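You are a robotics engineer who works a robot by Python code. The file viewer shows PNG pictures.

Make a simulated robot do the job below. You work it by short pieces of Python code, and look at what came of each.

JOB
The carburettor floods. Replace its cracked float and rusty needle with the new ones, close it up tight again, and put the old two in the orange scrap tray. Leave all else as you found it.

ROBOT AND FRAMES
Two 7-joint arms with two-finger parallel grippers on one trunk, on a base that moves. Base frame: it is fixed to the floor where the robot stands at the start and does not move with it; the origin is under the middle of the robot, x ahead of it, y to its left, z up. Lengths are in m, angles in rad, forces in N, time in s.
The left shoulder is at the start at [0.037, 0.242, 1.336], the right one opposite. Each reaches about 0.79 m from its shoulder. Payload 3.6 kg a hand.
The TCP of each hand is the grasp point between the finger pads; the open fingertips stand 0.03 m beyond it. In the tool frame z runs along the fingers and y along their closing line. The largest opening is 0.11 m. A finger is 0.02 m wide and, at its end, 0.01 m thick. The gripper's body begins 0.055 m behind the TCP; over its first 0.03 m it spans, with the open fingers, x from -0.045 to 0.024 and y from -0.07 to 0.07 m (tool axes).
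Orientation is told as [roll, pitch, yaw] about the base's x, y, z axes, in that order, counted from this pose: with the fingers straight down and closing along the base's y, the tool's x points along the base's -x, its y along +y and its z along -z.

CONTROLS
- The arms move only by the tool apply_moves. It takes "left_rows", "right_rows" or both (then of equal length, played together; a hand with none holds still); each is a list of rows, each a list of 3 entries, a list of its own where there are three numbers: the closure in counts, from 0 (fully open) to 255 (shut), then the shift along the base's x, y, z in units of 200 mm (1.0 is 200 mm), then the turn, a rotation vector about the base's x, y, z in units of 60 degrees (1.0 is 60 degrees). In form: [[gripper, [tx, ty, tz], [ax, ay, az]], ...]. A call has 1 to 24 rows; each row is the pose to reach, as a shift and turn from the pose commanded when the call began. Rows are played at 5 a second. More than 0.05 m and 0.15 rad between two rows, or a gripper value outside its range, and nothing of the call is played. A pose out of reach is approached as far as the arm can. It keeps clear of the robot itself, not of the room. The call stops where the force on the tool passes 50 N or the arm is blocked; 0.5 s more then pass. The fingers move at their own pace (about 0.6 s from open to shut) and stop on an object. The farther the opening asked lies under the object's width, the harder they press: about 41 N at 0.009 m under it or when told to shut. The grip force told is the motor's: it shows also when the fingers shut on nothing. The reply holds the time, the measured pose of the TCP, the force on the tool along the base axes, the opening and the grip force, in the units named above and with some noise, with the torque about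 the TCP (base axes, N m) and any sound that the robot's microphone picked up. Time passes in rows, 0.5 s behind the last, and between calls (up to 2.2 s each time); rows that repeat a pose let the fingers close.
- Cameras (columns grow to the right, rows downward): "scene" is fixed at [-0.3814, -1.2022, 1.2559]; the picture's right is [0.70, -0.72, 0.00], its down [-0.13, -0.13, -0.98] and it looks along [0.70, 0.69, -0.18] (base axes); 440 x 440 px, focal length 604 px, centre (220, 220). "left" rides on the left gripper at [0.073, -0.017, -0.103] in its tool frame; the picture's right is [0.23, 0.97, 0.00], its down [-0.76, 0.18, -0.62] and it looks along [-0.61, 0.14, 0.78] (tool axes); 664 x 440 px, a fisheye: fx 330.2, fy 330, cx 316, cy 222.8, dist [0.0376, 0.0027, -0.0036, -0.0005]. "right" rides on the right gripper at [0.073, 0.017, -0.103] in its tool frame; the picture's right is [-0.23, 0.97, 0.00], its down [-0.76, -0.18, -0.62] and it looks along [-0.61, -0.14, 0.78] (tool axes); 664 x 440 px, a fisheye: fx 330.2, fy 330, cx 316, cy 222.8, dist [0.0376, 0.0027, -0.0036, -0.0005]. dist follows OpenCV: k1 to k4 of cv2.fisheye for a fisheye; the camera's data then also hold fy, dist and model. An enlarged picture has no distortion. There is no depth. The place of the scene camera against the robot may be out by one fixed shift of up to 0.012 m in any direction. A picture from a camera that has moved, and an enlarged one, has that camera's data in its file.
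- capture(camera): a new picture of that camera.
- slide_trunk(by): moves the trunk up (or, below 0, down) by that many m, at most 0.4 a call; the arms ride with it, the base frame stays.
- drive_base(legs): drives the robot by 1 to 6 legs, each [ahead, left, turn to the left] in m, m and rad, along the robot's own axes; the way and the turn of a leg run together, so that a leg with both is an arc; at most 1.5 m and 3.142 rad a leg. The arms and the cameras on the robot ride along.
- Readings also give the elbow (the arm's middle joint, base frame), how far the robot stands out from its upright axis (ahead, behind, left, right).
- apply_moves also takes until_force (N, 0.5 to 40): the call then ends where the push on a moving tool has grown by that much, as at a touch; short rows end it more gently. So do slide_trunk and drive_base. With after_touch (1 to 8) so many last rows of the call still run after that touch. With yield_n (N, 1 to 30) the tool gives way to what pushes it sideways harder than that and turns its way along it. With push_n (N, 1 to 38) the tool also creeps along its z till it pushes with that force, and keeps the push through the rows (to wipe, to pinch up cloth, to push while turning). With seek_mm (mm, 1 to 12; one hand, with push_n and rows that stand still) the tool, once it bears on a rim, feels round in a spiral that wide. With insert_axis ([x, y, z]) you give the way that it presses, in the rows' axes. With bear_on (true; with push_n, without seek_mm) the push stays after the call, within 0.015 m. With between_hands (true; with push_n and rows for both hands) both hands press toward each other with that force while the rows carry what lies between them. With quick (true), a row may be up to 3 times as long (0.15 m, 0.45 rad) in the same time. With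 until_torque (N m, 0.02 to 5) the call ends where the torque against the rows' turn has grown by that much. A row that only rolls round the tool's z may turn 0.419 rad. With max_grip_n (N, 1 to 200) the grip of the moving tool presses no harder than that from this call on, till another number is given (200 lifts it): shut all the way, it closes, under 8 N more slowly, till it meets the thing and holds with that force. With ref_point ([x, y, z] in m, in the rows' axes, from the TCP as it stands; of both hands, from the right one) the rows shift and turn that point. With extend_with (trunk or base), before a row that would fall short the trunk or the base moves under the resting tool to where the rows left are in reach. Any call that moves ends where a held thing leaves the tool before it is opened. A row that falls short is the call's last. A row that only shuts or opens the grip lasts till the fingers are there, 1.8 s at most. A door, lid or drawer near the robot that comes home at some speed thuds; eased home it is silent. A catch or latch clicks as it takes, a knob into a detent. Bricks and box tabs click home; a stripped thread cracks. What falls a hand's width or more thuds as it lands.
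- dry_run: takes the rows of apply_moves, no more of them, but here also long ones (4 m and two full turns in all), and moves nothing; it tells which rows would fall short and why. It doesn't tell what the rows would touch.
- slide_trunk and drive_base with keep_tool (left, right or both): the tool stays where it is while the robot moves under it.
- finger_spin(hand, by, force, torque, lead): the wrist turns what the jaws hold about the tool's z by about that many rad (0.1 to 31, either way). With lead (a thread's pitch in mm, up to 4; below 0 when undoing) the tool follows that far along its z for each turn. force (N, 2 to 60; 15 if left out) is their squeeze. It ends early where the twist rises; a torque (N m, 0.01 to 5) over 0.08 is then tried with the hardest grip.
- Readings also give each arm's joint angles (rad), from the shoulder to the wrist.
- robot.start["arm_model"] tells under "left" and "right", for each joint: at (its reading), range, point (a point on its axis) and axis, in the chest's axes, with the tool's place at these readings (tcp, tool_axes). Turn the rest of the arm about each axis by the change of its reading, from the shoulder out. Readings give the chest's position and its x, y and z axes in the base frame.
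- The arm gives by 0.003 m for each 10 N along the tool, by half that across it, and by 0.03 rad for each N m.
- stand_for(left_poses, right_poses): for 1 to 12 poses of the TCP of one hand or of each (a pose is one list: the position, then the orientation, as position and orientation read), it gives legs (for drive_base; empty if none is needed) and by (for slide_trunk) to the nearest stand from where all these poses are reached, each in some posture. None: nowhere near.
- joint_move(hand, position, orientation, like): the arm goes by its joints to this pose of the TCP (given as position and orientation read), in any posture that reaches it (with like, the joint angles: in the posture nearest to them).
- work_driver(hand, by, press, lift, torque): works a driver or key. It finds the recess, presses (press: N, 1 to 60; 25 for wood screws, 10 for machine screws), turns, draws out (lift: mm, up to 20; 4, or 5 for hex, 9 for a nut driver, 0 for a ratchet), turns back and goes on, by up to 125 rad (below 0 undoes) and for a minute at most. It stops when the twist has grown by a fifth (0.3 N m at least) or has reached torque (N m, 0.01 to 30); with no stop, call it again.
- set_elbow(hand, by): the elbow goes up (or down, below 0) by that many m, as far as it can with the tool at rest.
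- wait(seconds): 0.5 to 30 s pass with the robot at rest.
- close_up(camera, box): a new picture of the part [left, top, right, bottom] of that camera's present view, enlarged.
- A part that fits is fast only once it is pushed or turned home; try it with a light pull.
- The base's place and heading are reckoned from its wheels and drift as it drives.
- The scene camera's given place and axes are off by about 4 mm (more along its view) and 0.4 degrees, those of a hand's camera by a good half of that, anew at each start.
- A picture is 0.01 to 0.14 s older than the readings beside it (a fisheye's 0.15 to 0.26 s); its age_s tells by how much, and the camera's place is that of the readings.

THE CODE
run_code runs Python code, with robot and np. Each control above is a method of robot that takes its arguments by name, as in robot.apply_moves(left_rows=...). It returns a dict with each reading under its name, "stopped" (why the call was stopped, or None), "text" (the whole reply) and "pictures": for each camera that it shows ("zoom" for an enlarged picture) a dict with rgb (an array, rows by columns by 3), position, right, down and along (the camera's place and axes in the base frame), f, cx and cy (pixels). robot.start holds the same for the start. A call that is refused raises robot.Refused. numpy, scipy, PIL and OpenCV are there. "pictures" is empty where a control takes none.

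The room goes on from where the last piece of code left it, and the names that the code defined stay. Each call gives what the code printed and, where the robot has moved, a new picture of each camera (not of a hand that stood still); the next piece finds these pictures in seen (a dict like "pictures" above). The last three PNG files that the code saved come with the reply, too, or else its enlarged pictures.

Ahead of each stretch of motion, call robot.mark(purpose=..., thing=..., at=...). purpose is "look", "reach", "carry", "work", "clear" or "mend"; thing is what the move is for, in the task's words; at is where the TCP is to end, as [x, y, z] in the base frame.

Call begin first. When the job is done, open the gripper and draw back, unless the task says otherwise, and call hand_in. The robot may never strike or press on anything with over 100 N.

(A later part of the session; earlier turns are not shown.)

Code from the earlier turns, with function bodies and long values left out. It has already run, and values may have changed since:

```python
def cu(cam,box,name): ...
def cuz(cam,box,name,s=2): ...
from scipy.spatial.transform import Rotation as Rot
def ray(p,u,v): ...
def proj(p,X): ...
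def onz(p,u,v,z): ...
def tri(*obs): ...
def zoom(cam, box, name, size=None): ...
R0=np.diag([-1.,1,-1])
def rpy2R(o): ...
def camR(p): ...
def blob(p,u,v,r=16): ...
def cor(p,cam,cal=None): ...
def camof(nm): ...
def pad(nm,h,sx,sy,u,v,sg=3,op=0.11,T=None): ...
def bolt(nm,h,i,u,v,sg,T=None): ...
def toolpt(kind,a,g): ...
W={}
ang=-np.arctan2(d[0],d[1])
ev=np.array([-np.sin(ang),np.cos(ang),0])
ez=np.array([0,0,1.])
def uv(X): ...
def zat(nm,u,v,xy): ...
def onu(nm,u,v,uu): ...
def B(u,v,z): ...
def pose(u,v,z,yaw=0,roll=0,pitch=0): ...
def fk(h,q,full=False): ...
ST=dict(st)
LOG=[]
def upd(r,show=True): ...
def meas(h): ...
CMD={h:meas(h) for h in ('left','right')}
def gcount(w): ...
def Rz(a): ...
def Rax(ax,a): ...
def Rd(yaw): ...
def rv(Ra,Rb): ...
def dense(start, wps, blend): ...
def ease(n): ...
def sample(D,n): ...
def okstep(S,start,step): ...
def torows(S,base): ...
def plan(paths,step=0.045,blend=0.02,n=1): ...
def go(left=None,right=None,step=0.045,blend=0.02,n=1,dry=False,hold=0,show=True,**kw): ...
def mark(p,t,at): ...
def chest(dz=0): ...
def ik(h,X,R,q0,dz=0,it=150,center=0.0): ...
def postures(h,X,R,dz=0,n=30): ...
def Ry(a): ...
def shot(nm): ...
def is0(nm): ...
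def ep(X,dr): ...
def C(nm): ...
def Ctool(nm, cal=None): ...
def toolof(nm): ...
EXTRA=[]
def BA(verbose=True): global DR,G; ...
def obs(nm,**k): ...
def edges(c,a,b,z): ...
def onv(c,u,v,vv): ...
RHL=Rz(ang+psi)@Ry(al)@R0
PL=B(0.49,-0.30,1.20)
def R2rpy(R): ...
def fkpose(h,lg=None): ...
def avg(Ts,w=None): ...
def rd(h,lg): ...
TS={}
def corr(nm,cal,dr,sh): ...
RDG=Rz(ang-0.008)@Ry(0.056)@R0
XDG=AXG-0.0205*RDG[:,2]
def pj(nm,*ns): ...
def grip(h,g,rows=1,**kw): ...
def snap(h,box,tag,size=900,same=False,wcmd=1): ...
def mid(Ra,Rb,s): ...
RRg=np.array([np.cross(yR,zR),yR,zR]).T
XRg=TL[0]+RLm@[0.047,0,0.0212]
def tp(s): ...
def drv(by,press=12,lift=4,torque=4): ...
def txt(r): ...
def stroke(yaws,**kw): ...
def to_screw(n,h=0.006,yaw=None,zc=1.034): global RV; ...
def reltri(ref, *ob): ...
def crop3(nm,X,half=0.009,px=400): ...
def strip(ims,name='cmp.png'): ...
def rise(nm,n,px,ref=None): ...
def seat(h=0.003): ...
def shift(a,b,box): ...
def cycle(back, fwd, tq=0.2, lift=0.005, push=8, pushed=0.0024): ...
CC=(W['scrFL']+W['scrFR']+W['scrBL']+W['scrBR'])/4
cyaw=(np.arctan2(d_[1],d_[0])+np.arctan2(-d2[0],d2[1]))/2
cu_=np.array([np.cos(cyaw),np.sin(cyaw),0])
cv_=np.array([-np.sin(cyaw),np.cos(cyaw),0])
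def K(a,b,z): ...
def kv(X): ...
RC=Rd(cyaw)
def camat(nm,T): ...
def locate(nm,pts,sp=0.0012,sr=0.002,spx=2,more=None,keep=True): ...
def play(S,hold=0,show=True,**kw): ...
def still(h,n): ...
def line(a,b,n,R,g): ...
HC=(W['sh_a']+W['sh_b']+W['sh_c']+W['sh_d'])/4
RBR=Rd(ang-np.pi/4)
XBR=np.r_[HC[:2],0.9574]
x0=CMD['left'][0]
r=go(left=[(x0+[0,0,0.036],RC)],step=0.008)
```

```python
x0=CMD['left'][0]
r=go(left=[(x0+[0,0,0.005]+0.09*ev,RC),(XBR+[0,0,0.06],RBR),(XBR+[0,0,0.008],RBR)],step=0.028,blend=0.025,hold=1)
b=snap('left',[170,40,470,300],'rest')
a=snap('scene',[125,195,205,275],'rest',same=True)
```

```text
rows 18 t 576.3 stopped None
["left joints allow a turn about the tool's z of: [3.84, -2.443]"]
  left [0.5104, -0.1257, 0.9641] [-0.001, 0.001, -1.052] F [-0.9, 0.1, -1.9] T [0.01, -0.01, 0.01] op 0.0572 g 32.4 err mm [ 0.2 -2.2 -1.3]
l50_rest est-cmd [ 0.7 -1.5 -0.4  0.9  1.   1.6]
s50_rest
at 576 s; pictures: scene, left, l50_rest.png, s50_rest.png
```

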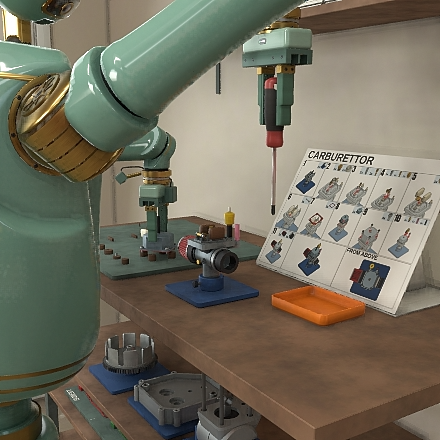

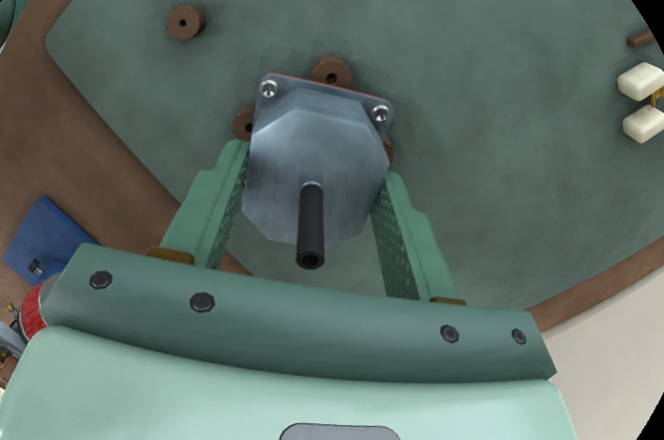

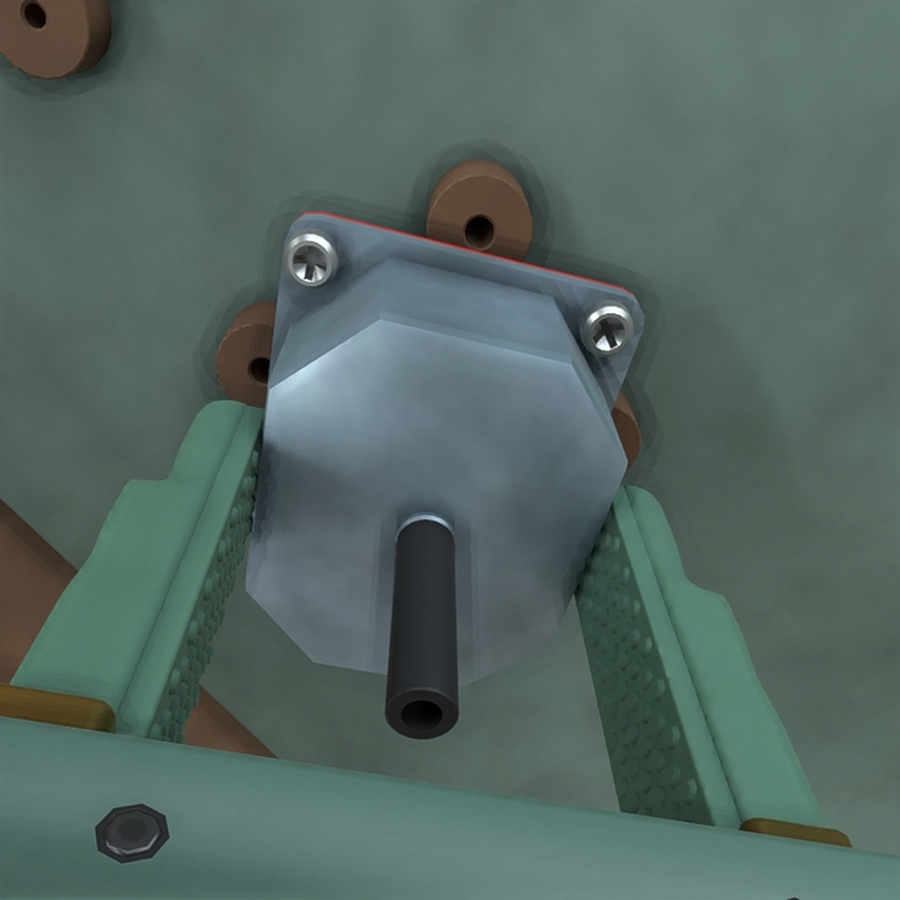

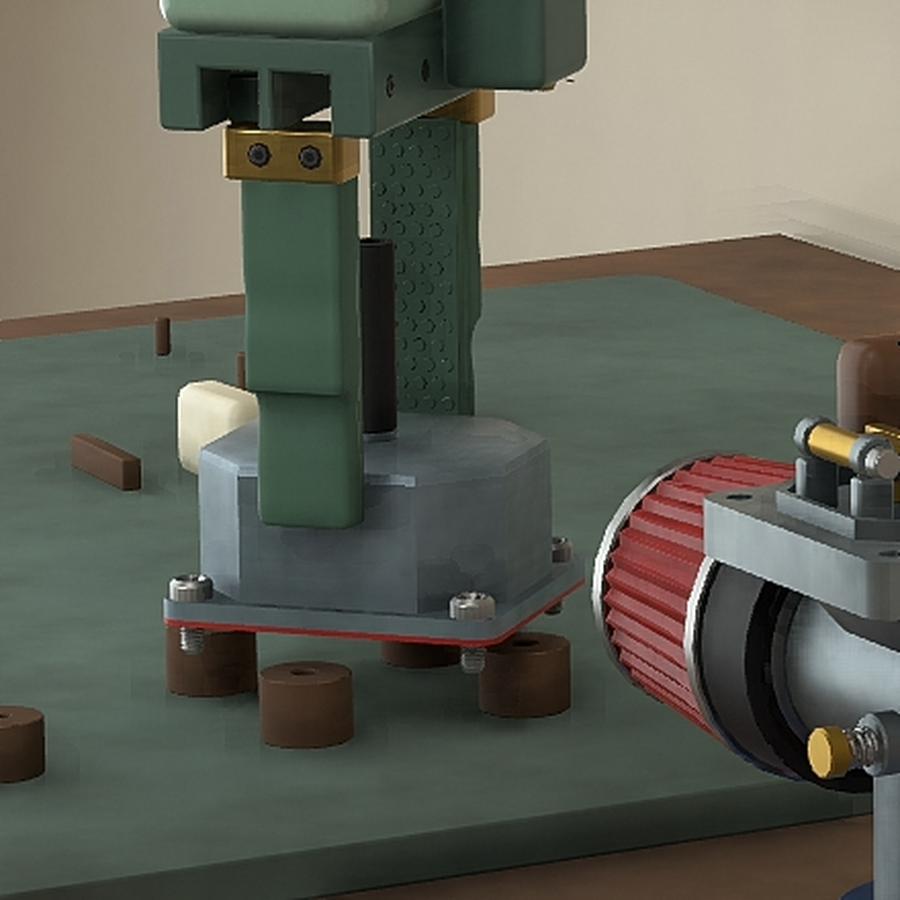

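```python
Tn=locate(b,[(W['sh_b'],(479,231)),(W['sh_a'],(260,370))])
ct=Ctool(b)
def ontool(ct,q,z): o,d=ray(ct,*q); return o+d*(z-o[2])/d[2]
cs=[ontool(ct,q,0.020) for q in ((382,319),(570,364),(627,463),(549,645),(246,588),(272,388))]; print(np.round(cs,4))
bc=(cs[2]+cs[3]+cs[4]+cs[5])/4; print(bc,uv(Tn[0]+Tn[1]@bc)-uv(HC))
d=(HC-(Tn[0]+Tn[1]@bc))*[1,1,0]
x0=CMD['left'][0]+d
r=go(left=[(x0+[0,0,-0.003],RBR),(x0+[0,0,-0.0095],RBR)],step=0.002,until_force=2.5,blend=0)
```

```text
locate d [ 0.2 -0.6  0.1 -0.1 -0.   0.1] res [-0.4 -0.1  0.3  0.3]
[[ 0.0321 -0.014   0.02  ]
 [ 0.032   0.0141  0.02  ]
 [ 0.0187  0.0282  0.02  ]
 [-0.0203  0.0279  0.02  ]
 [-0.0199 -0.0285  0.02  ]
 [ 0.0183 -0.0281  0.02  ]]
[-0.0008 -0.0001  0.02  ] [ 0.0016 -0.0022  0.0418]
rows 9 t 578.8 stopped stopped in row 9 (left hand): the force on the tool changed by as much as was asked; the commanded pose now lies on the row's line, as far along as the tool got
["left joints allow a turn about the tool's z of: [3.84, -2.443]", "stopped in row 9 (left hand): the force on the tool changed by as much as was asked; the commanded pose now lies on the row's line, as far along as the tool got"]
  left [0.5092, -0.1219, 0.9571] [-0.001, 0.002, -1.052] F [-1.2, -0.1, -1.1] T [0.0, 0.03, 0.02] op 0.0572 g 32.0 err mm [0. 0. 0.]
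at 579 s; pictures: scene, left
```

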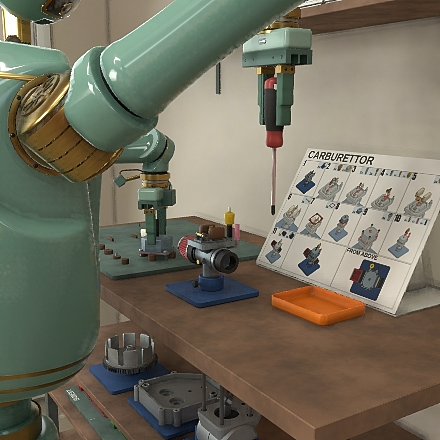

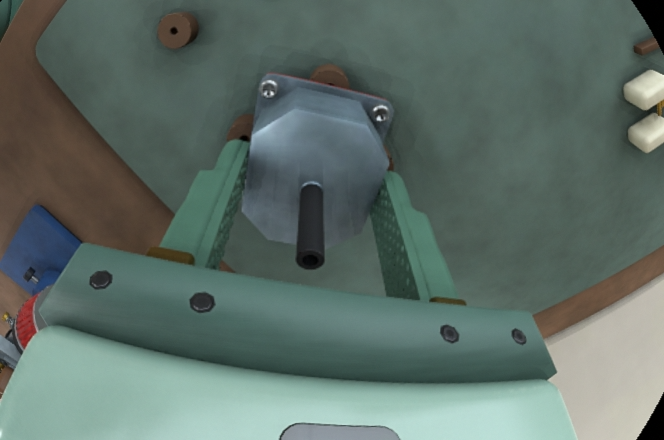

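```python
mark('clear','float bowl',CMD['left'][0])
r=grip('left',gcount(0.072),rows=2)
bR=snap('left',[170,40,470,300],'rest'); CMDBR=CMD['left']
a=snap('scene',[186,215,236,255],'open',1100,same=True)
c_=snap('right',[500,15,580,95],'open',same=True)
```

```text
t 579.5 stopped None
  left [0.5104, -0.1237, 0.9574] [-0.001, 0.002, -1.052] F [-0.2, 0.2, -0.9] T [0.02, -0.01, -0.01] op 0.0727 g 0.1
l51_rest est-cmd [ 0.5 -1.   0.3  0.  -0.1 -0.3]
s51_open
r51_open est-cmd [ 3.   0.8 -3.2  4.3 -1.8  0.6]
at 580 s; pictures: scene, left, l51_rest.png, s51_open.png, r51_open.png
```

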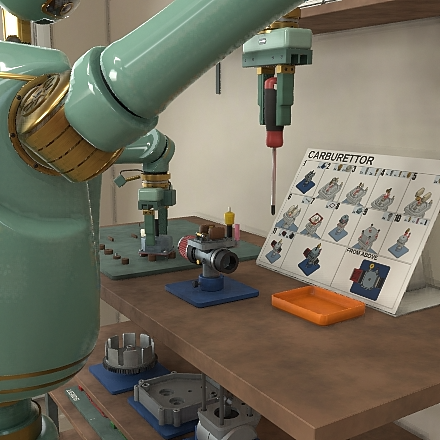

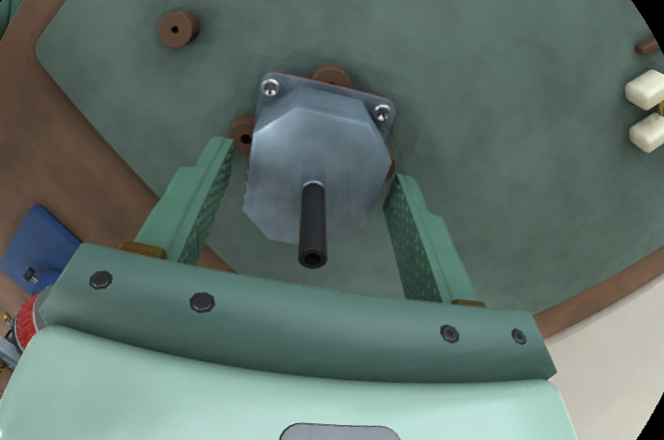

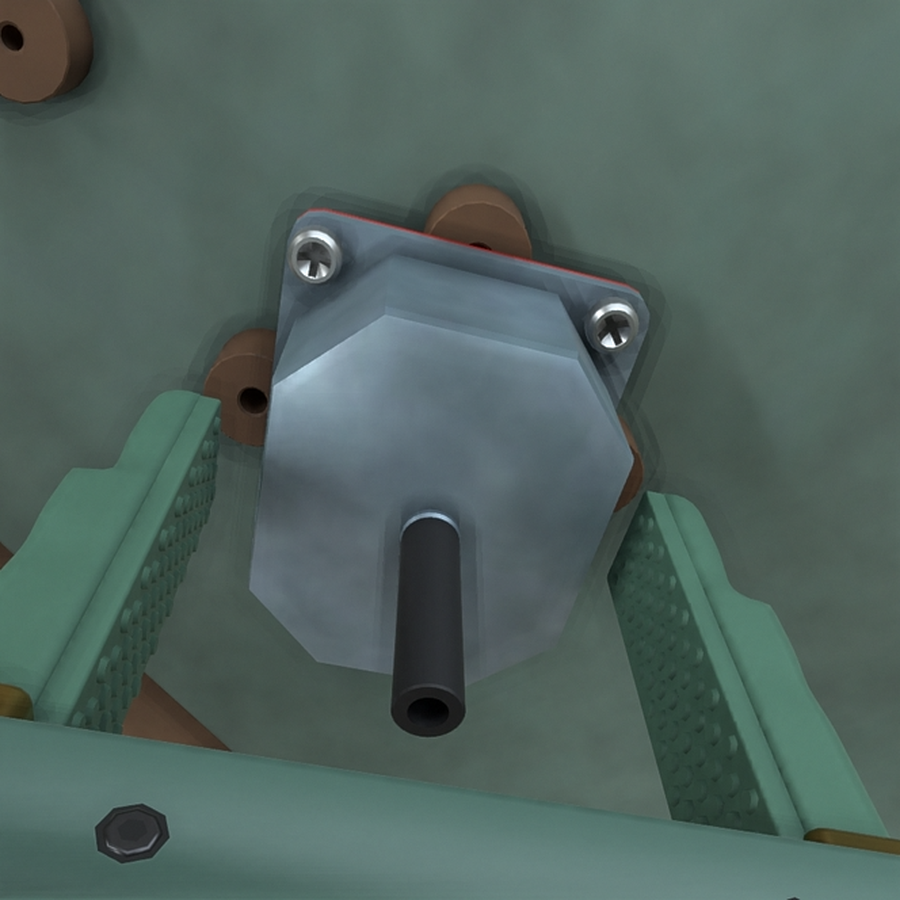

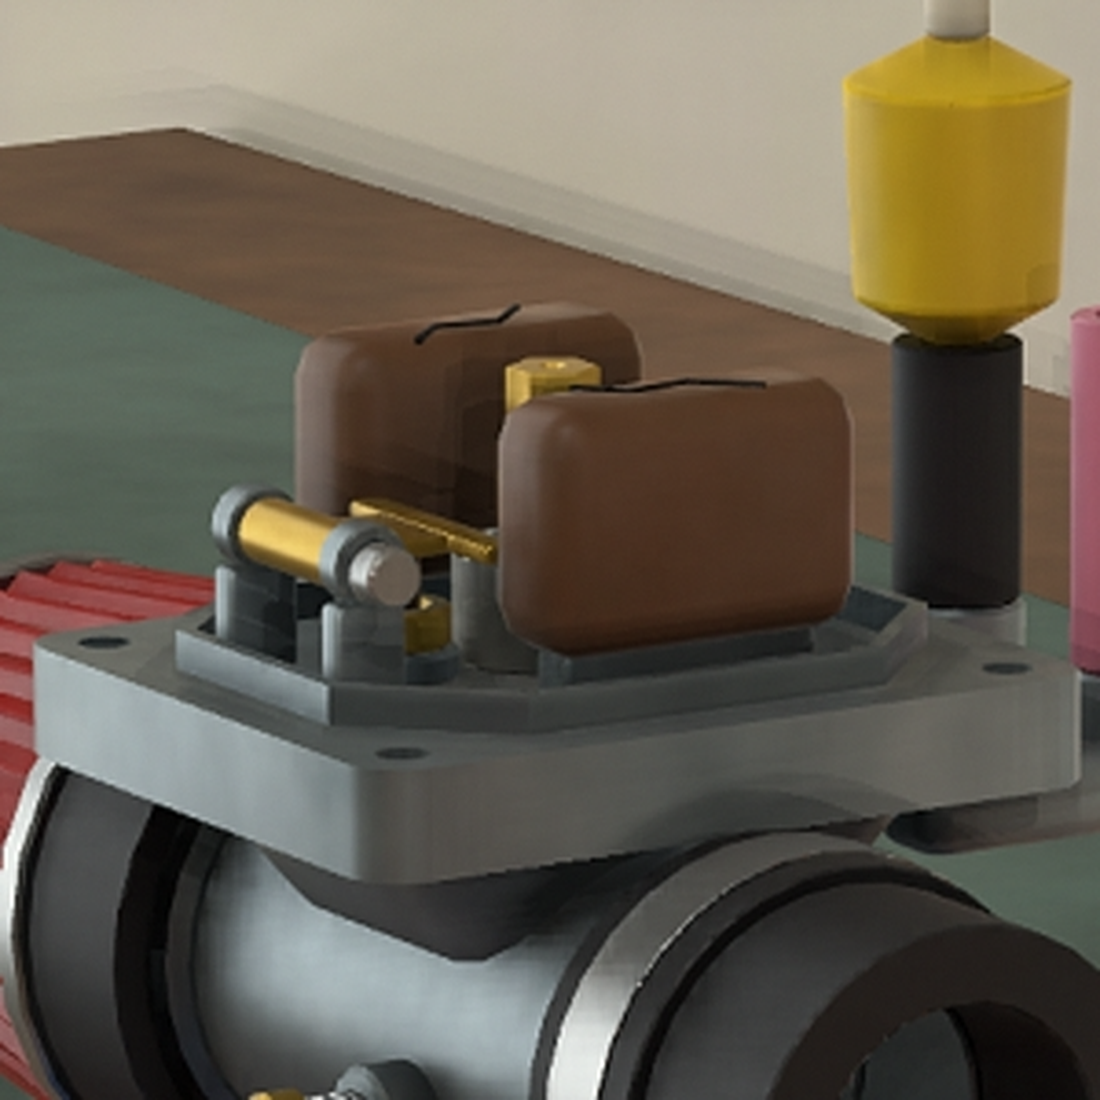

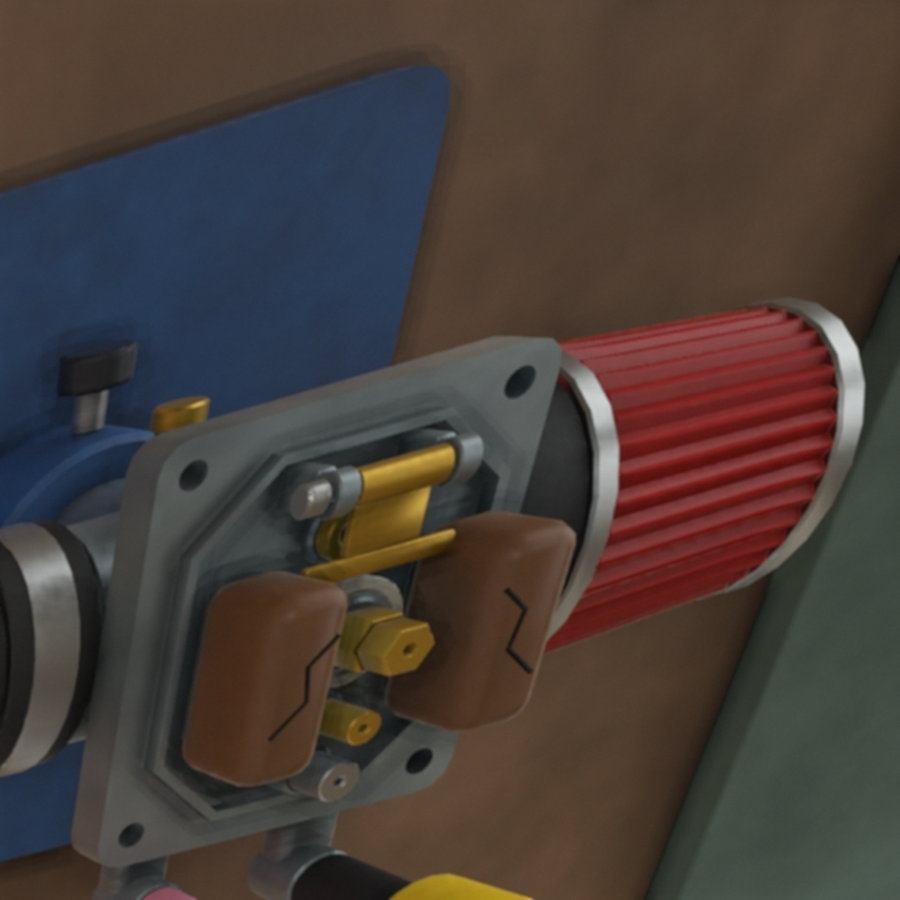

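```python
obs(a,hFL=(102,642),hFR=(402,753),hBR=(1008,668),jet=(553,365))
obs(c_,hFR=(193,475),hFL=(519,381),hBR=(131,834),hBL=(419,761),jet=(408,649))
EXTRA.append(lambda w:np.concatenate([(w['h'+k]-w['scr'+k])[:2]/0.0002 for k in ('FL','FR','BR','BL')]+[[(w['hFL'][2]-w['h'+k][2])/0.0001 for k in ('FR','BR','BL')]]))
W['hBL']=W['scrBL']-[0,0,0.009]
s=BA(False)
def setK():
    global CC,cyaw,cu_,cv_
    CC=(W['scrFL']+W['scrFR']+W['scrBL']+W['scrBR'])/4
    d_=(W['scrBL']-W['scrFL']+W['scrBR']-W['scrFR']); d2=(W['scrFL']-W['scrFR']+W['scrBL']-W['scrBR'])
    cyaw=(np.arctan2(d_[1],d_[0])+np.arctan2(-d2[0],d2[1]))/2
    cu_=np.array([np.cos(cyaw),np.sin(cyaw),0]); cv_=np.array([-np.sin(cyaw),np.cos(cyaw),0]); print(uv(CC),np.degrees(cyaw-ang))
setK()
for n in ('hFL','hFR','hBR','hBL','jet','pink','ytop'): print(n,kv(W[n]))
def onk(nm,q,ax,val):
    o,d=ray(C(nm),*q); o2=kv(o); d2=np.array([d@cu_,d@cv_,d[2]]); return o2+d2*(val-o2[ax])/d2[ax]
X,e=tri((C(a),391,577),(C(c_),299,501)); print('head face',kv(X),e)
X,e=tri((C(a),370,570),(C(c_),316,496)); print('head mid',kv(X),e)
pu,pv,pz=kv(X)
for nm,q in (('nearring',(358,556)),('farring',(247,521)),('tube',(280,539))): print(nm,onk(a,q,0,pu))
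for nm,q in (('nearring',(343,490)),('farring',(465,456)),('tubeR',(361,485)),('tubeL',(452,460))): print(nm,onk(c_,q,2,pz))
for q in ((500,500),(852,500),(680,392),(680,638)): print('float',onk(a,q,1,-0.022))
print('crack',kv(tri((C(a),764,384),(C(c_),270,740))[0]),kv(tri((C(a),417,342),(C(c_),507,591))[0]))
print('rim',kv(tri((C(a),329,690),(C(c_),272,455))[0]),kv(tri((C(a),177,632),(C(c_),454,407))[0]))
```

```text
[ 0.5116 -0.2664  0.9963] 1.850397978383483
hFL [-0.0311  0.0261  0.9874]
hFR [-0.031  -0.026   0.9874]
hBR [ 0.0311 -0.0261  0.9874]
hBL [0.0311 0.026  0.9874]
jet [ 0.     -0.0002  1.0136]
pink [ 0.05   -0.0162  1.0153]
ytop [0.053  0.0156 1.0453]
head face [-0.0254 -0.0151  1.0002] [0.0001, 0.0001]
head mid [-0.0256 -0.0123  1.0003] [0.0003, 0.0003]
nearring [-0.0256 -0.0097  1.0011]
farring [-0.0256  0.0095  1.0008]
tube [-0.0256  0.0037  1.0002]
nearring [-0.0251 -0.0082  1.0003]
farring [-0.0251  0.0107  1.0003]
tubeR [-0.0251 -0.0054  1.0003]
tubeL [-0.025   0.0088  1.0003]
float [-0.0186 -0.022   1.0075]
float [ 0.0174 -0.022   1.0033]
float [-0.0003 -0.022   1.0149]
float [-0.0004 -0.022   0.9931]
crack [ 0.0091 -0.0207  1.0144] [-0.0056  0.0136  1.0139]
rim [-0.0317 -0.0152  0.991 ] [-0.0306  0.0137  0.9906]
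at 580 s; pictures: none, as the robot has not moved
```

```python
CMD['right']=(CMD['right'][0]+[0.003,0.0007,-0.003],Rot.from_rotvec([0.004,-0.002,0.0005]).as_matrix()@CMD['right'][1])
RR2=RRg@Rz(np.radians(-30))
x0=CMD['left'][0]
wl=[(x0+[0,0,0.075],RBR),(B(0.51,-0.10,1.16),mid(RBR,RHL,0.6),gcount(0.05)),(PL-0.06*RHL[:,2],RHL)]
wr=[(XRg,RR2)]
r=go(left=wl,right=wr,dry=True)
print(np.degrees(np.linalg.norm(rv(RBR,RHL))))
if 'short' not in r['text']:
    mark('reach','screwdriver',PL)
    Sl=plan({'left':wl},blend=0.02)['left']; Sr=plan({'right':wr},step=0.03)['right']; print(len(Sl),len(Sr))
    r=play({'left':Sl,'right':Sr},hold=1)
    c_=snap('left',[215,0,455,290],'drv')
```

```text
21 rows: left hand would fall short: row 11, 12, 13, 14, 15, 16, 17, 18, 19, 20, 21 (row 11: joint 5 at its end (1 is at the shoulder); short by 0.007 m and 0.035 rad; another posture of the arm reaches the last pose; with extend_with the robot looks for a place from which the rows are in reach)
129.49602763919273
at 580 s; pictures: scene
```

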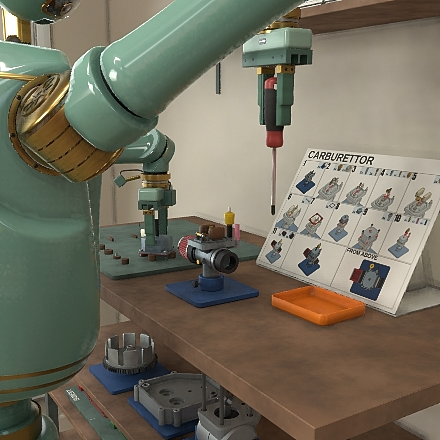

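```python
def RL_(y,p): return Rz(ang+np.radians(y))@Ry(np.radians(p))@R0
wl=[(x0+[0,0,0.075],RBR),(B(0.51,-0.04,1.11),RL_(15,0),gcount(0.05)),(B(0.505,-0.15,1.19),RL_(62,14)),(PL-0.06*RHL[:,2],RHL)]
r=go(left=wl,right=wr,dry=True)
r=go(left=wl+[(PL,RHL)],dry=True)
print(ST['left_joint angles'],ST['left_elbow'])
```

```text
23 rows: every row is in reach
24 rows: every row is in reach
[1.058, 1.084, -1.012, 1.861, 1.969, -2.012, 0.541] [0.3164, 0.0912, 1.1367]
at 580 s; pictures: scene
```

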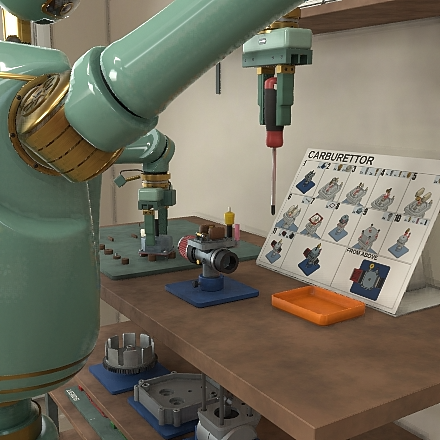

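```python
mark('reach','screwdriver',PL)
Sl=plan({'left':wl},blend=0.02)['left']; Sr=plan({'right':wr},step=0.025)['right']; print(len(Sl),len(Sr))
r=play({'left':Sl,'right':Sr},hold=1)
c_=snap('left',[215,0,455,290],'drv')
b=snap('right',[215,30,475,290],'drv',same=True)
TR=TS[shot(b)]; TLn=TS[shot(c_)]
print([np.round(TLn[1].T@(TR[0]+TR[1]@[0,0,z]-TLn[0]),4) for z in (0,0.047,0.167)])
print([np.round(proj(C(c_),TR[0]+TR[1]@[0,0,z])) for z in (0.03,0.047,0.06,0.08,0.167)])
```

```text
23 11
rows 24 t 584.7 stopped None []
  left [0.411, -0.3808, 1.242] [0.001, 0.788, 1.124] F [0.3, 0.1, -0.3] T [-0.01, 0.01, -0.03] op 0.0496 g 0.0 err mm [ 0.   0.2 -0.4]
  right [0.3713, -0.4642, 1.2169] [0.668, -0.461, 0.069] F [-0.6, 0.0, -1.5] T [-0.02, 0.04, -0.01] op 0.0327 g 40.5 err mm [-0.1 -0.7 -0.9]
l52_drv est-cmd [ 0.2  0.6  0.  -0.3  0.9 -3.2]
r52_drv est-cmd [-0.7 -0.8 -0.7 -0.2 -4.6  1.6]
[array([0.0478, 0.0001, 0.0835]), array([0.0008, 0.0001, 0.0832]), array([-0.1192,  0.0001,  0.0825])]
[array([398., 387.]), array([379., 463.]), array([367., 516.]), array([349., 590.]), array([291., 832.])]
at 585 s; pictures: scene, right, left, l52_drv.png, r52_drv.png
```

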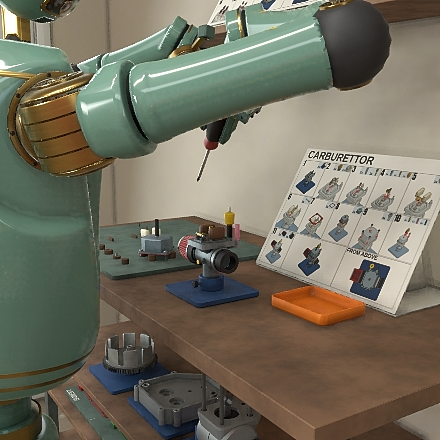

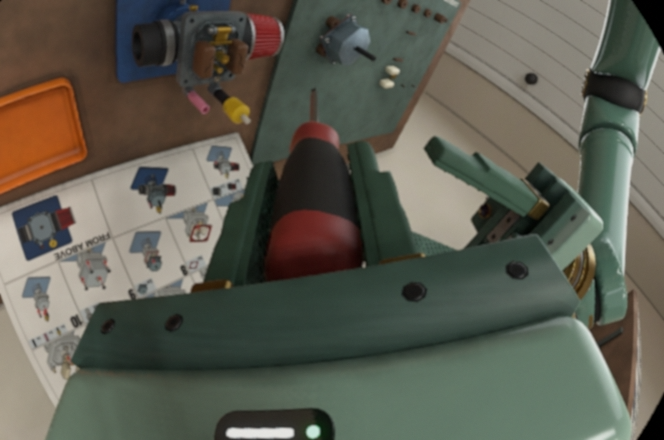

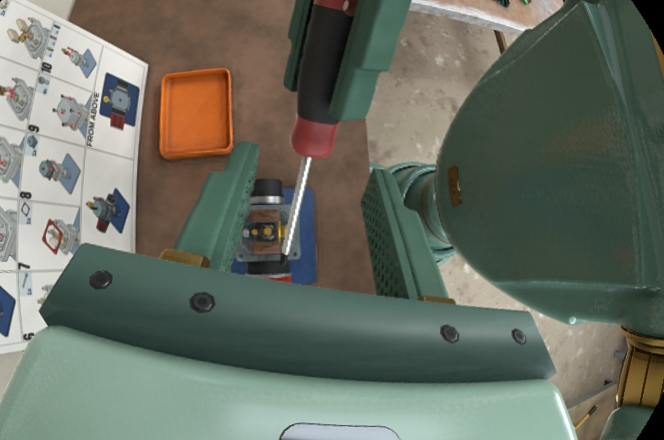

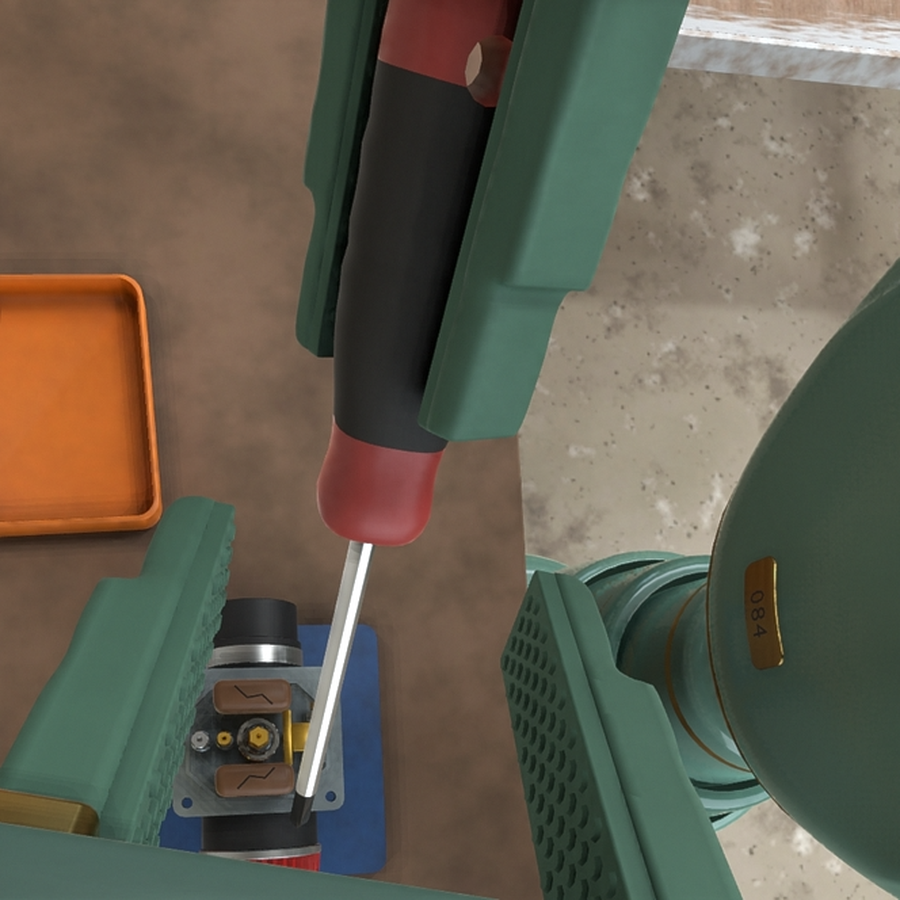

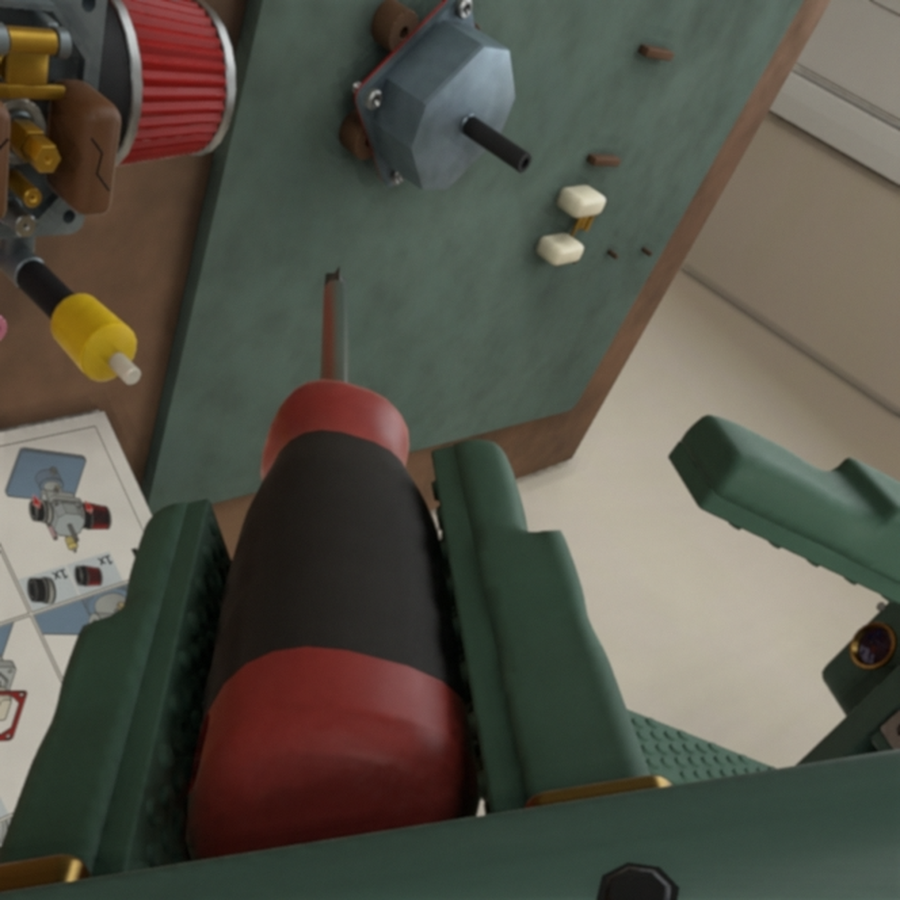

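```python
lt=snap('left',[232,195,306,269],'top',1000,same=True)
rt=snap('right',[165,0,265,100],'top',1000,same=True)
PL2=CMD['left'][0]+0.0617*RHL[:,2]+0.0006*RHL[:,1]+0.0005*RHL[:,0]
r=go(left=[(PL2,RHL)],step=0.02,hold=1)
r=grip('left',255,rows=2,max_grip_n=35); print(r['right_wrist_force'],r['right_wrist_torque'])
```

```text
l52_top
r52_top
rows 7 t 586.4 stopped None
["left joints allow a turn about the tool's z of: [6.283, -0.349]"]
  left [0.3932, -0.4217, 1.1993] [0.001, 0.784, 1.123] F [0.6, -0.5, 0.3] T [0.01, 0.02, 0.01] op 0.0496 g 0.0 err mm [ 1.6 -1.2  0.1]
t 587.8 stopped None
  left [0.3934, -0.4213, 1.1998] [0.004, 0.786, 1.127] F [-2.5, 0.5, 1.2] T [-0.06, 0.05, -0.05] op 0.0263 g 31.9
[3.2, -1.1, -1.5] [-0.07, -0.06, -0.05]
at 588 s; pictures: scene, left, l52_top.png, r52_top.png
```

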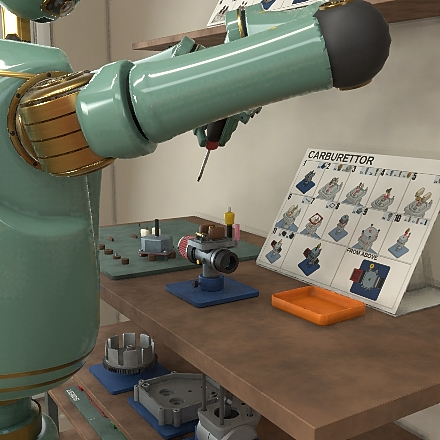

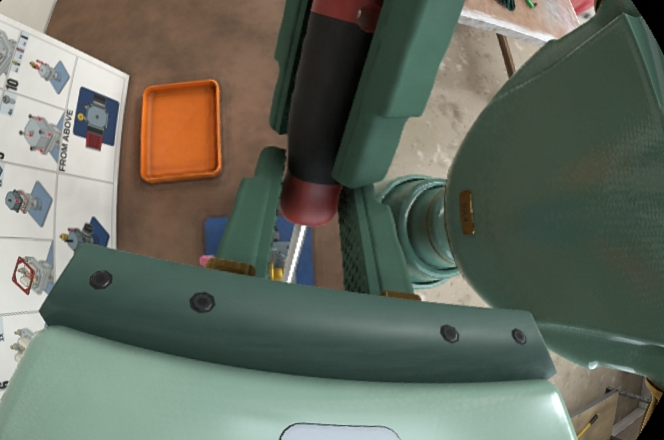

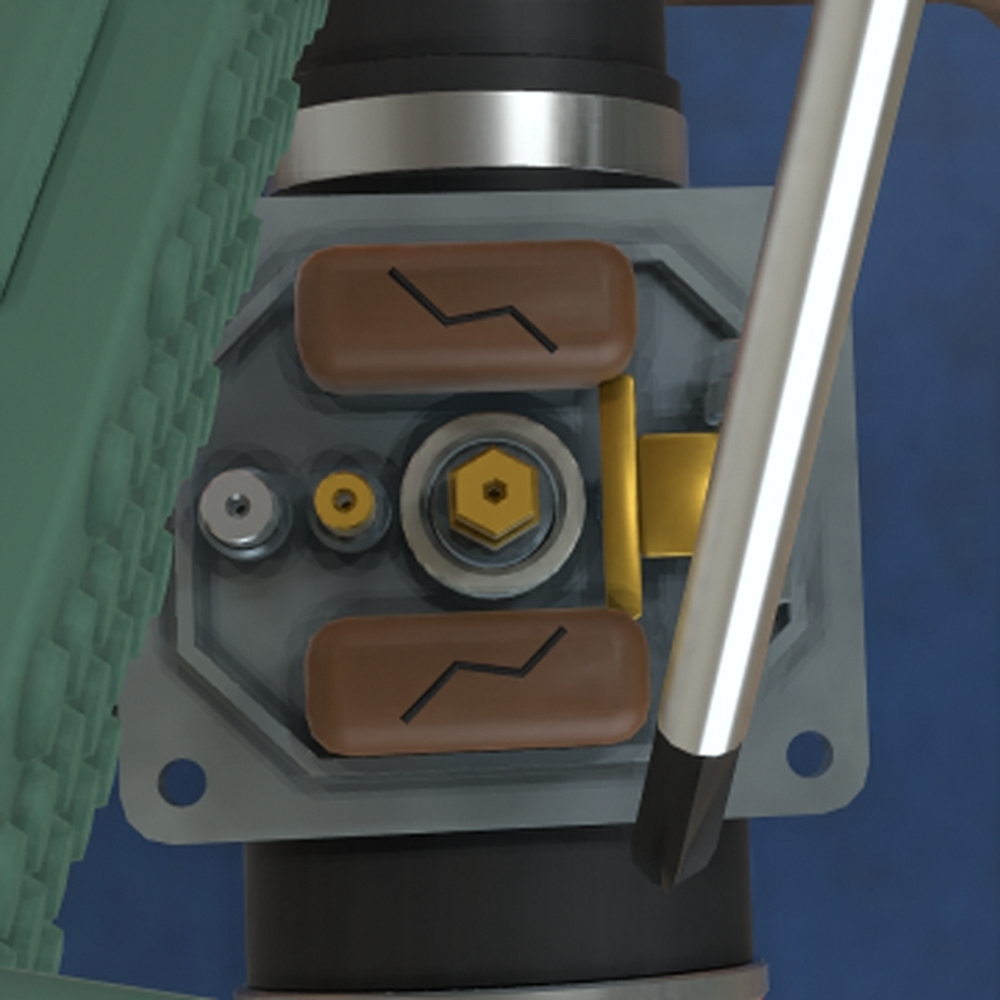

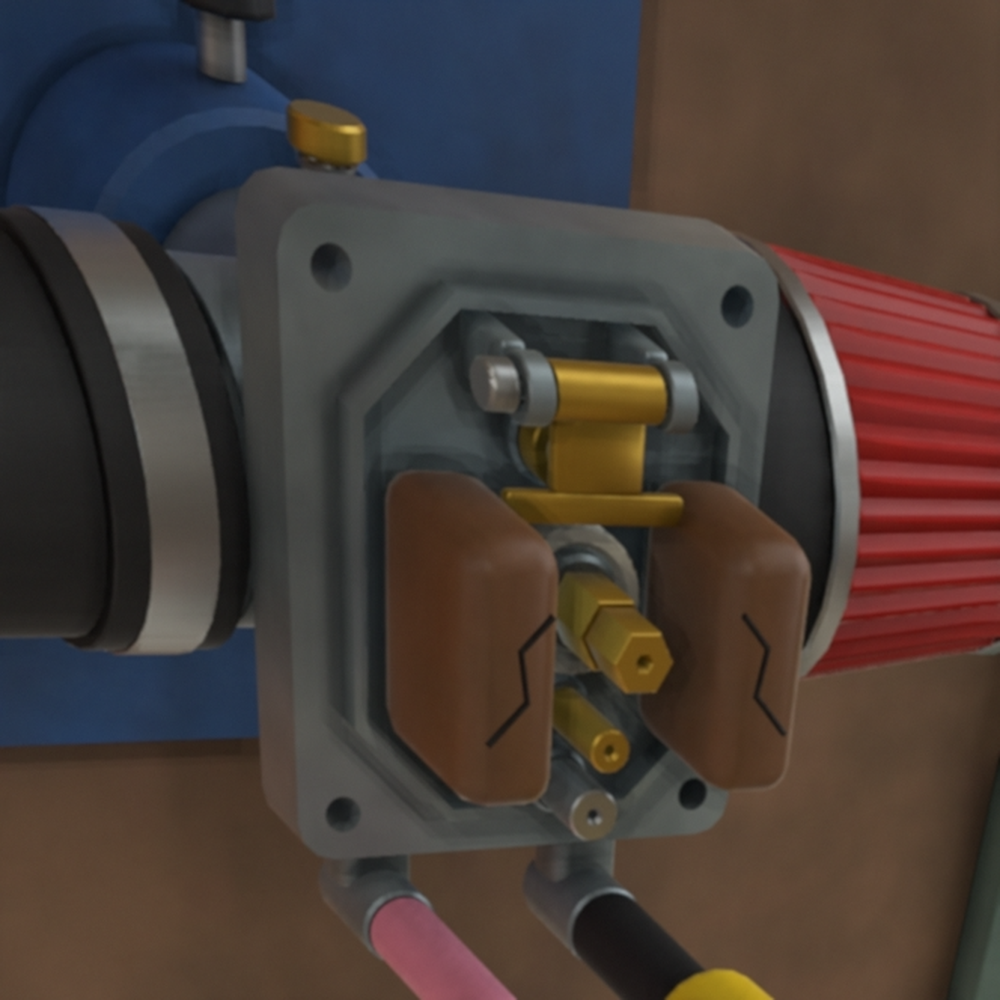

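```python
mark('clear','screwdriver',CMD['right'][0]-0.085*RR2[:,2])
r=grip('right',gcount(0.048),rows=2)
r=go(right=[(CMD['right'][0]-0.085*RR2[:,2],RR2)],step=0.03,show=False)
obs(lt,hBL=(182,782),hFL=(810,753),jet=(495,490),j2=(343,499),j3=(238,505))
obs(rt,hFR=(331,266),hFL=(737,305),hBR=(343,814),hBL=(692,794),jet=(644,662),j2=(610,750),j3=(593,816))
obs('r51_open',j2=(362,727),j3=(338,781))
s=BA(False); setK()
for n in ('hFL','hFR','jet','j2','j3'): print(n,kv(W[n]))
for nm_,q,z in (('Rfront',(637,300),1.011),('Rback',(296,310),1.011),('Router',(470,243),1.011),('Rinner',(470,391),0.997),('Lfront',(649,680),1.004),('Lback',(305,690),1.011),('Linner',(480,611),1.011),('Louter',(480,751),0.997),('collarF',(586,503),1.0),('collarB',(400,507),1.0),('barB',(603,495),1.002),('barF',(638,495),1.002),('tangR',(680,434),1.001),('tangL',(680,558),1.001)): print(nm_,onk(lt,q,2,z))
print('head face',kv(tri((C('s51_open'),391,577),(C(rt),487,384),(C('r51_open'),302,501))[0]))
for nm_,q in (('headtop',(500,355)),('headbot',(500,413)),('ringFront',(540,352)),('ringBack',(540,425)),('tubeF',(610,364)),('tubeB',(610,422))): print(nm_,onk(rt,q,2,1.0003))
print('collar',kv(tri((C('s51_open'),455,553),(C(rt),560,528))[0]))
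```

```text
t 588.7 stopped None
  right [0.3713, -0.4635, 1.2162] [0.67, -0.457, 0.065] F [0.1, 0.1, 0.1] T [-0.04, -0.03, -0.03] op 0.0476 g 0.1
[ 0.5116 -0.2665  0.9968] 1.8449646428538702
hFL [-0.0311  0.026   0.9879]
hFR [-0.0311 -0.0261  0.9879]
jet [0.0001 0.     1.014 ]
j2 [0.0141 0.     1.0075]
j3 [0.0241 0.     1.0048]
Rfront [-0.0139 -0.0178  1.011 ]
Rback [ 0.018  -0.0177  1.011 ]
Router [ 0.0017 -0.0236  1.011 ]
Rinner [ 0.0019 -0.0109  0.997 ]
Lfront [-0.0142  0.0182  1.004 ]
Lback [0.0181 0.0179 1.011 ]
Linner [0.0018 0.0112 1.011 ]
Louter [0.002  0.0242 0.997 ]
collarF [-0.0089  0.0006  1.    ]
collarB [0.009  0.0004 1.    ]
barB [-0.0105  0.0001  1.002 ]
barF [-0.0138  0.0002  1.002 ]
tangR [-0.0182 -0.0057  1.001 ]
tangL [-0.0178  0.0064  1.001 ]
head face [-0.025  -0.0143  1.0005]
headtop [-0.0278 -0.0125  1.0003]
headbot [-0.0219 -0.0123  1.0003]
ringFront [-0.0284 -0.0076  1.0003]
ringBack [-0.0208 -0.0073  1.0003]
tubeF [-0.0277  0.0014  1.0003]
tubeB [-0.0216  0.0018  1.0003]
collar [-0.0101 -0.0027  0.9989]
at 590 s; pictures: scene, right
```

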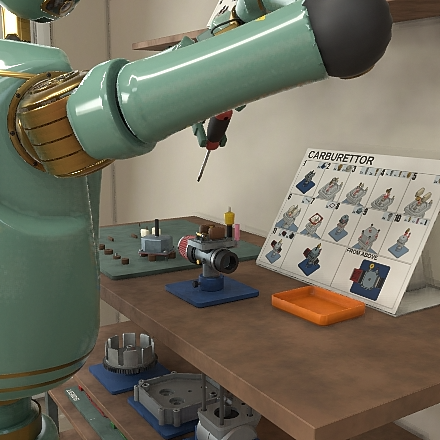

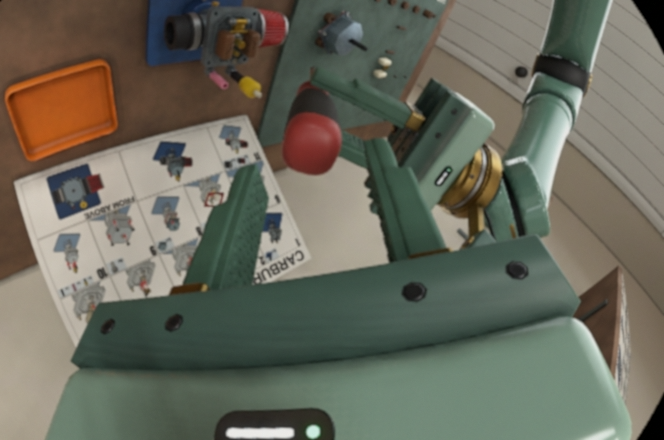

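```python
z0=W['hFL'][2]
PIN=np.array([-0.025,0,z0+0.0127])
phi=np.radians(45)
RC=Rd(cyaw)
RPIN=Rax(cv_,-phi)@Rd(cyaw-np.pi/2); print(np.round(np.array([cu_,cv_,ez])@RPIN,2))
def pinpose(back=0.0,out=0.0,e=0.0018): return K(PIN[0],-0.0215-out,PIN[2])-RPIN[:,2]*(0.03-e+back)
XDP=XDG-0.005*ev
wl=[(B(0.52,-0.17,1.19),RL_(60,16)),(B(0.56,-0.07,1.08),RL_(10,3)),(XDP+[0,0,0.06],RDG),(XDP+[0,0,0.006],RDG)]
r=go(left=wl,dry=True)
wr=[(B(0.43,-0.36,1.16),mid(RR2,RPIN,0.7),gcount(0.015)),(pinpose(0.05),RPIN,gcount(0.0078)),(pinpose(0.008),RPIN)]
r=go(right=wr+[(pinpose(0),RPIN),(pinpose(0,0.05),RPIN)],dry=True)
q,e,m,el=ik('right',pinpose(0),RPIN,ST['right_joint angles'],0,center=0.03); print(np.round(q,2),e,m,uv(el))
```

```text
[[-0.    0.71  0.71]
 [ 1.    0.   -0.  ]
 [-0.    0.71 -0.71]]
17 rows: every row is in reach
19 rows: right hand would fall short: row 8, 9, 10, 11, 12, 13, 14, 15, 16 (row 8: joint 4 at its end (1 is at the shoulder); short by 0.014 m and 0.122 rad; another posture of the arm reaches the last pose; with extend_with the robot looks for a place from which the rows are in reach)
[ 2.11 -0.17 -2.08  2.12 -2.62  1.69  0.34] 7.653534010231005e-07 0.2267093772132657 [ 0.4348 -0.4942  1.3373]
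at 590 s; pictures: scene
```

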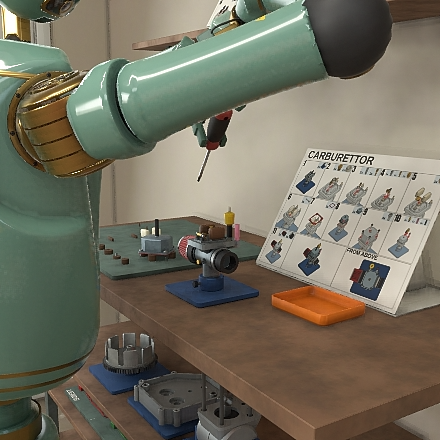

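```python
def RT(y,t): return Rax(cv_,-np.radians(t))@Rd(cyaw+np.radians(y))
wr=[(B(0.49,-0.34,1.16),RT(-55,8),gcount(0.015)),(pinpose(0.04)+[0,0,0.01],RT(-90,40),gcount(0.0078)),(pinpose(0.012),RPIN)]
r=go(right=wr+[(pinpose(0),RPIN),(pinpose(0,0.05),RPIN)],dry=True)
Sl=plan({'left':wl},blend=0.025,step=0.04)['left']; Sr=still('right',4)+plan({'right':wr},blend=0.02,step=0.035)['right']
for i in range(max(len(Sl),len(Sr))):
    a_=Sl[min(i,len(Sl)-1)]; b_=Sr[min(i,len(Sr)-1)]
    butt=a_[0]+a_[1]@[0.086,0,0.021]; tip=a_[0]+a_[1]@[-0.121,0,0.021]
    print(np.round(uv(a_[0]),2),np.round(uv(butt),2),np.round(uv(tip),2),'|',np.round(uv(b_[0]),2),np.round(uv(b_[0]+b_[1]@[0.09,0.017,-0.11]),2))
```

```text
22 rows: every row is in reach
[ 0.49 -0.29  1.2 ] [ 0.48 -0.37  1.24] [ 0.51 -0.22  1.1 ] | [ 0.47 -0.41  1.28] [ 0.37 -0.5   1.33]
[ 0.49 -0.28  1.2 ] [ 0.48 -0.36  1.24] [ 0.51 -0.21  1.1 ] | [ 0.47 -0.41  1.28] [ 0.37 -0.5   1.33]
[ 0.5  -0.26  1.2 ] [ 0.48 -0.34  1.23] [ 0.52 -0.18  1.11] | [ 0.47 -0.41  1.28] [ 0.37 -0.5   1.33]
[ 0.51 -0.23  1.19] [ 0.48 -0.31  1.22] [ 0.54 -0.15  1.12] | [ 0.47 -0.41  1.28] [ 0.37 -0.5   1.33]
[ 0.51 -0.21  1.19] [ 0.48 -0.29  1.21] [ 0.55 -0.11  1.12] | [ 0.47 -0.41  1.28] [ 0.37 -0.49  1.32]
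[ 0.52 -0.18  1.19] [ 0.48 -0.26  1.2 ] [ 0.57 -0.08  1.13] | [ 0.47 -0.4   1.27] [ 0.37 -0.48  1.32]
[ 0.52 -0.16  1.18] [ 0.47 -0.23  1.18] [ 0.59 -0.07  1.13] | [ 0.47 -0.4   1.26] [ 0.36 -0.47  1.32]
[ 0.53 -0.15  1.16] [ 0.47 -0.21  1.16] [ 0.61 -0.06  1.12] | [ 0.48 -0.39  1.25] [ 0.36 -0.45  1.32]
[ 0.53 -0.13  1.15] [ 0.47 -0.19  1.14] [ 0.62 -0.06  1.1 ] | [ 0.48 -0.39  1.24] [ 0.36 -0.42  1.32]
[ 0.54 -0.12  1.13] [ 0.47 -0.17  1.13] [ 0.64 -0.05  1.09] | [ 0.48 -0.38  1.23] [ 0.36 -0.4   1.31]
[ 0.55 -0.1   1.12] [ 0.47 -0.14  1.11] [ 0.65 -0.05  1.08] | [ 0.48 -0.37  1.22] [ 0.37 -0.38  1.31]
[ 0.55 -0.09  1.1 ] [ 0.47 -0.12  1.09] [ 0.66 -0.05  1.07] | [ 0.48 -0.37  1.21] [ 0.37 -0.35  1.3 ]
[ 0.56 -0.08  1.09] [ 0.47 -0.1   1.07] [ 0.67 -0.05  1.06] | [ 0.48 -0.36  1.2 ] [ 0.38 -0.33  1.3 ]
[ 0.56 -0.07  1.06] [ 0.48 -0.08  1.04] [ 0.68 -0.05  1.03] | [ 0.49 -0.36  1.19] [ 0.4  -0.31  1.29]
[ 0.57 -0.06  1.02] [ 0.48 -0.07  1.01] [ 0.69 -0.05  1.  ] | [ 0.49 -0.35  1.18] [ 0.41 -0.29  1.28]
[ 0.57 -0.06  0.99] [ 0.49 -0.06  0.97] [ 0.69 -0.06  0.96] | [ 0.49 -0.34  1.17] [ 0.42 -0.27  1.27]
[ 0.58 -0.05  0.96] [ 0.49 -0.05  0.94] [ 0.69 -0.06  0.93] | [ 0.49 -0.34  1.15] [ 0.43 -0.26  1.26]
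[ 0.58 -0.05  0.94] [ 0.49 -0.05  0.92] [ 0.69 -0.06  0.91] | [ 0.48 -0.33  1.14] [ 0.42 -0.25  1.24]
[ 0.58 -0.05  0.93] [ 0.49 -0.05  0.91] [ 0.69 -0.06  0.9 ] | [ 0.47 -0.32  1.12] [ 0.41 -0.24  1.22]
[ 0.58 -0.05  0.93] [ 0.49 -0.05  0.91] [ 0.69 -0.06  0.9 ] | [ 0.46 -0.31  1.1 ] [ 0.4  -0.23  1.2 ]
[ 0.58 -0.05  0.93] [ 0.49 -0.05  0.91] [ 0.69 -0.06  0.9 ] | [ 0.45 -0.3   1.09] [ 0.39 -0.22  1.18]
[ 0.58 -0.05  0.93] [ 0.49 -0.05  0.91] [ 0.69 -0.06  0.9 ] | [ 0.44 -0.3   1.07] [ 0.38 -0.21  1.17]
[ 0.58 -0.05  0.93] [ 0.49 -0.05  0.91] [ 0.69 -0.06  0.9 ] | [ 0.44 -0.29  1.05] [ 0.38 -0.2   1.15]
[ 0.58 -0.05  0.93] [ 0.49 -0.05  0.91] [ 0.69 -0.06  0.9 ] | [ 0.45 -0.29  1.04] [ 0.39 -0.2   1.13]
[ 0.58 -0.05  0.93] [ 0.49 -0.05  0.91] [ 0.69 -0.06  0.9 ] | [ 0.46 -0.29  1.03] [ 0.39 -0.2   1.12]
at 590 s; pictures: scene
```

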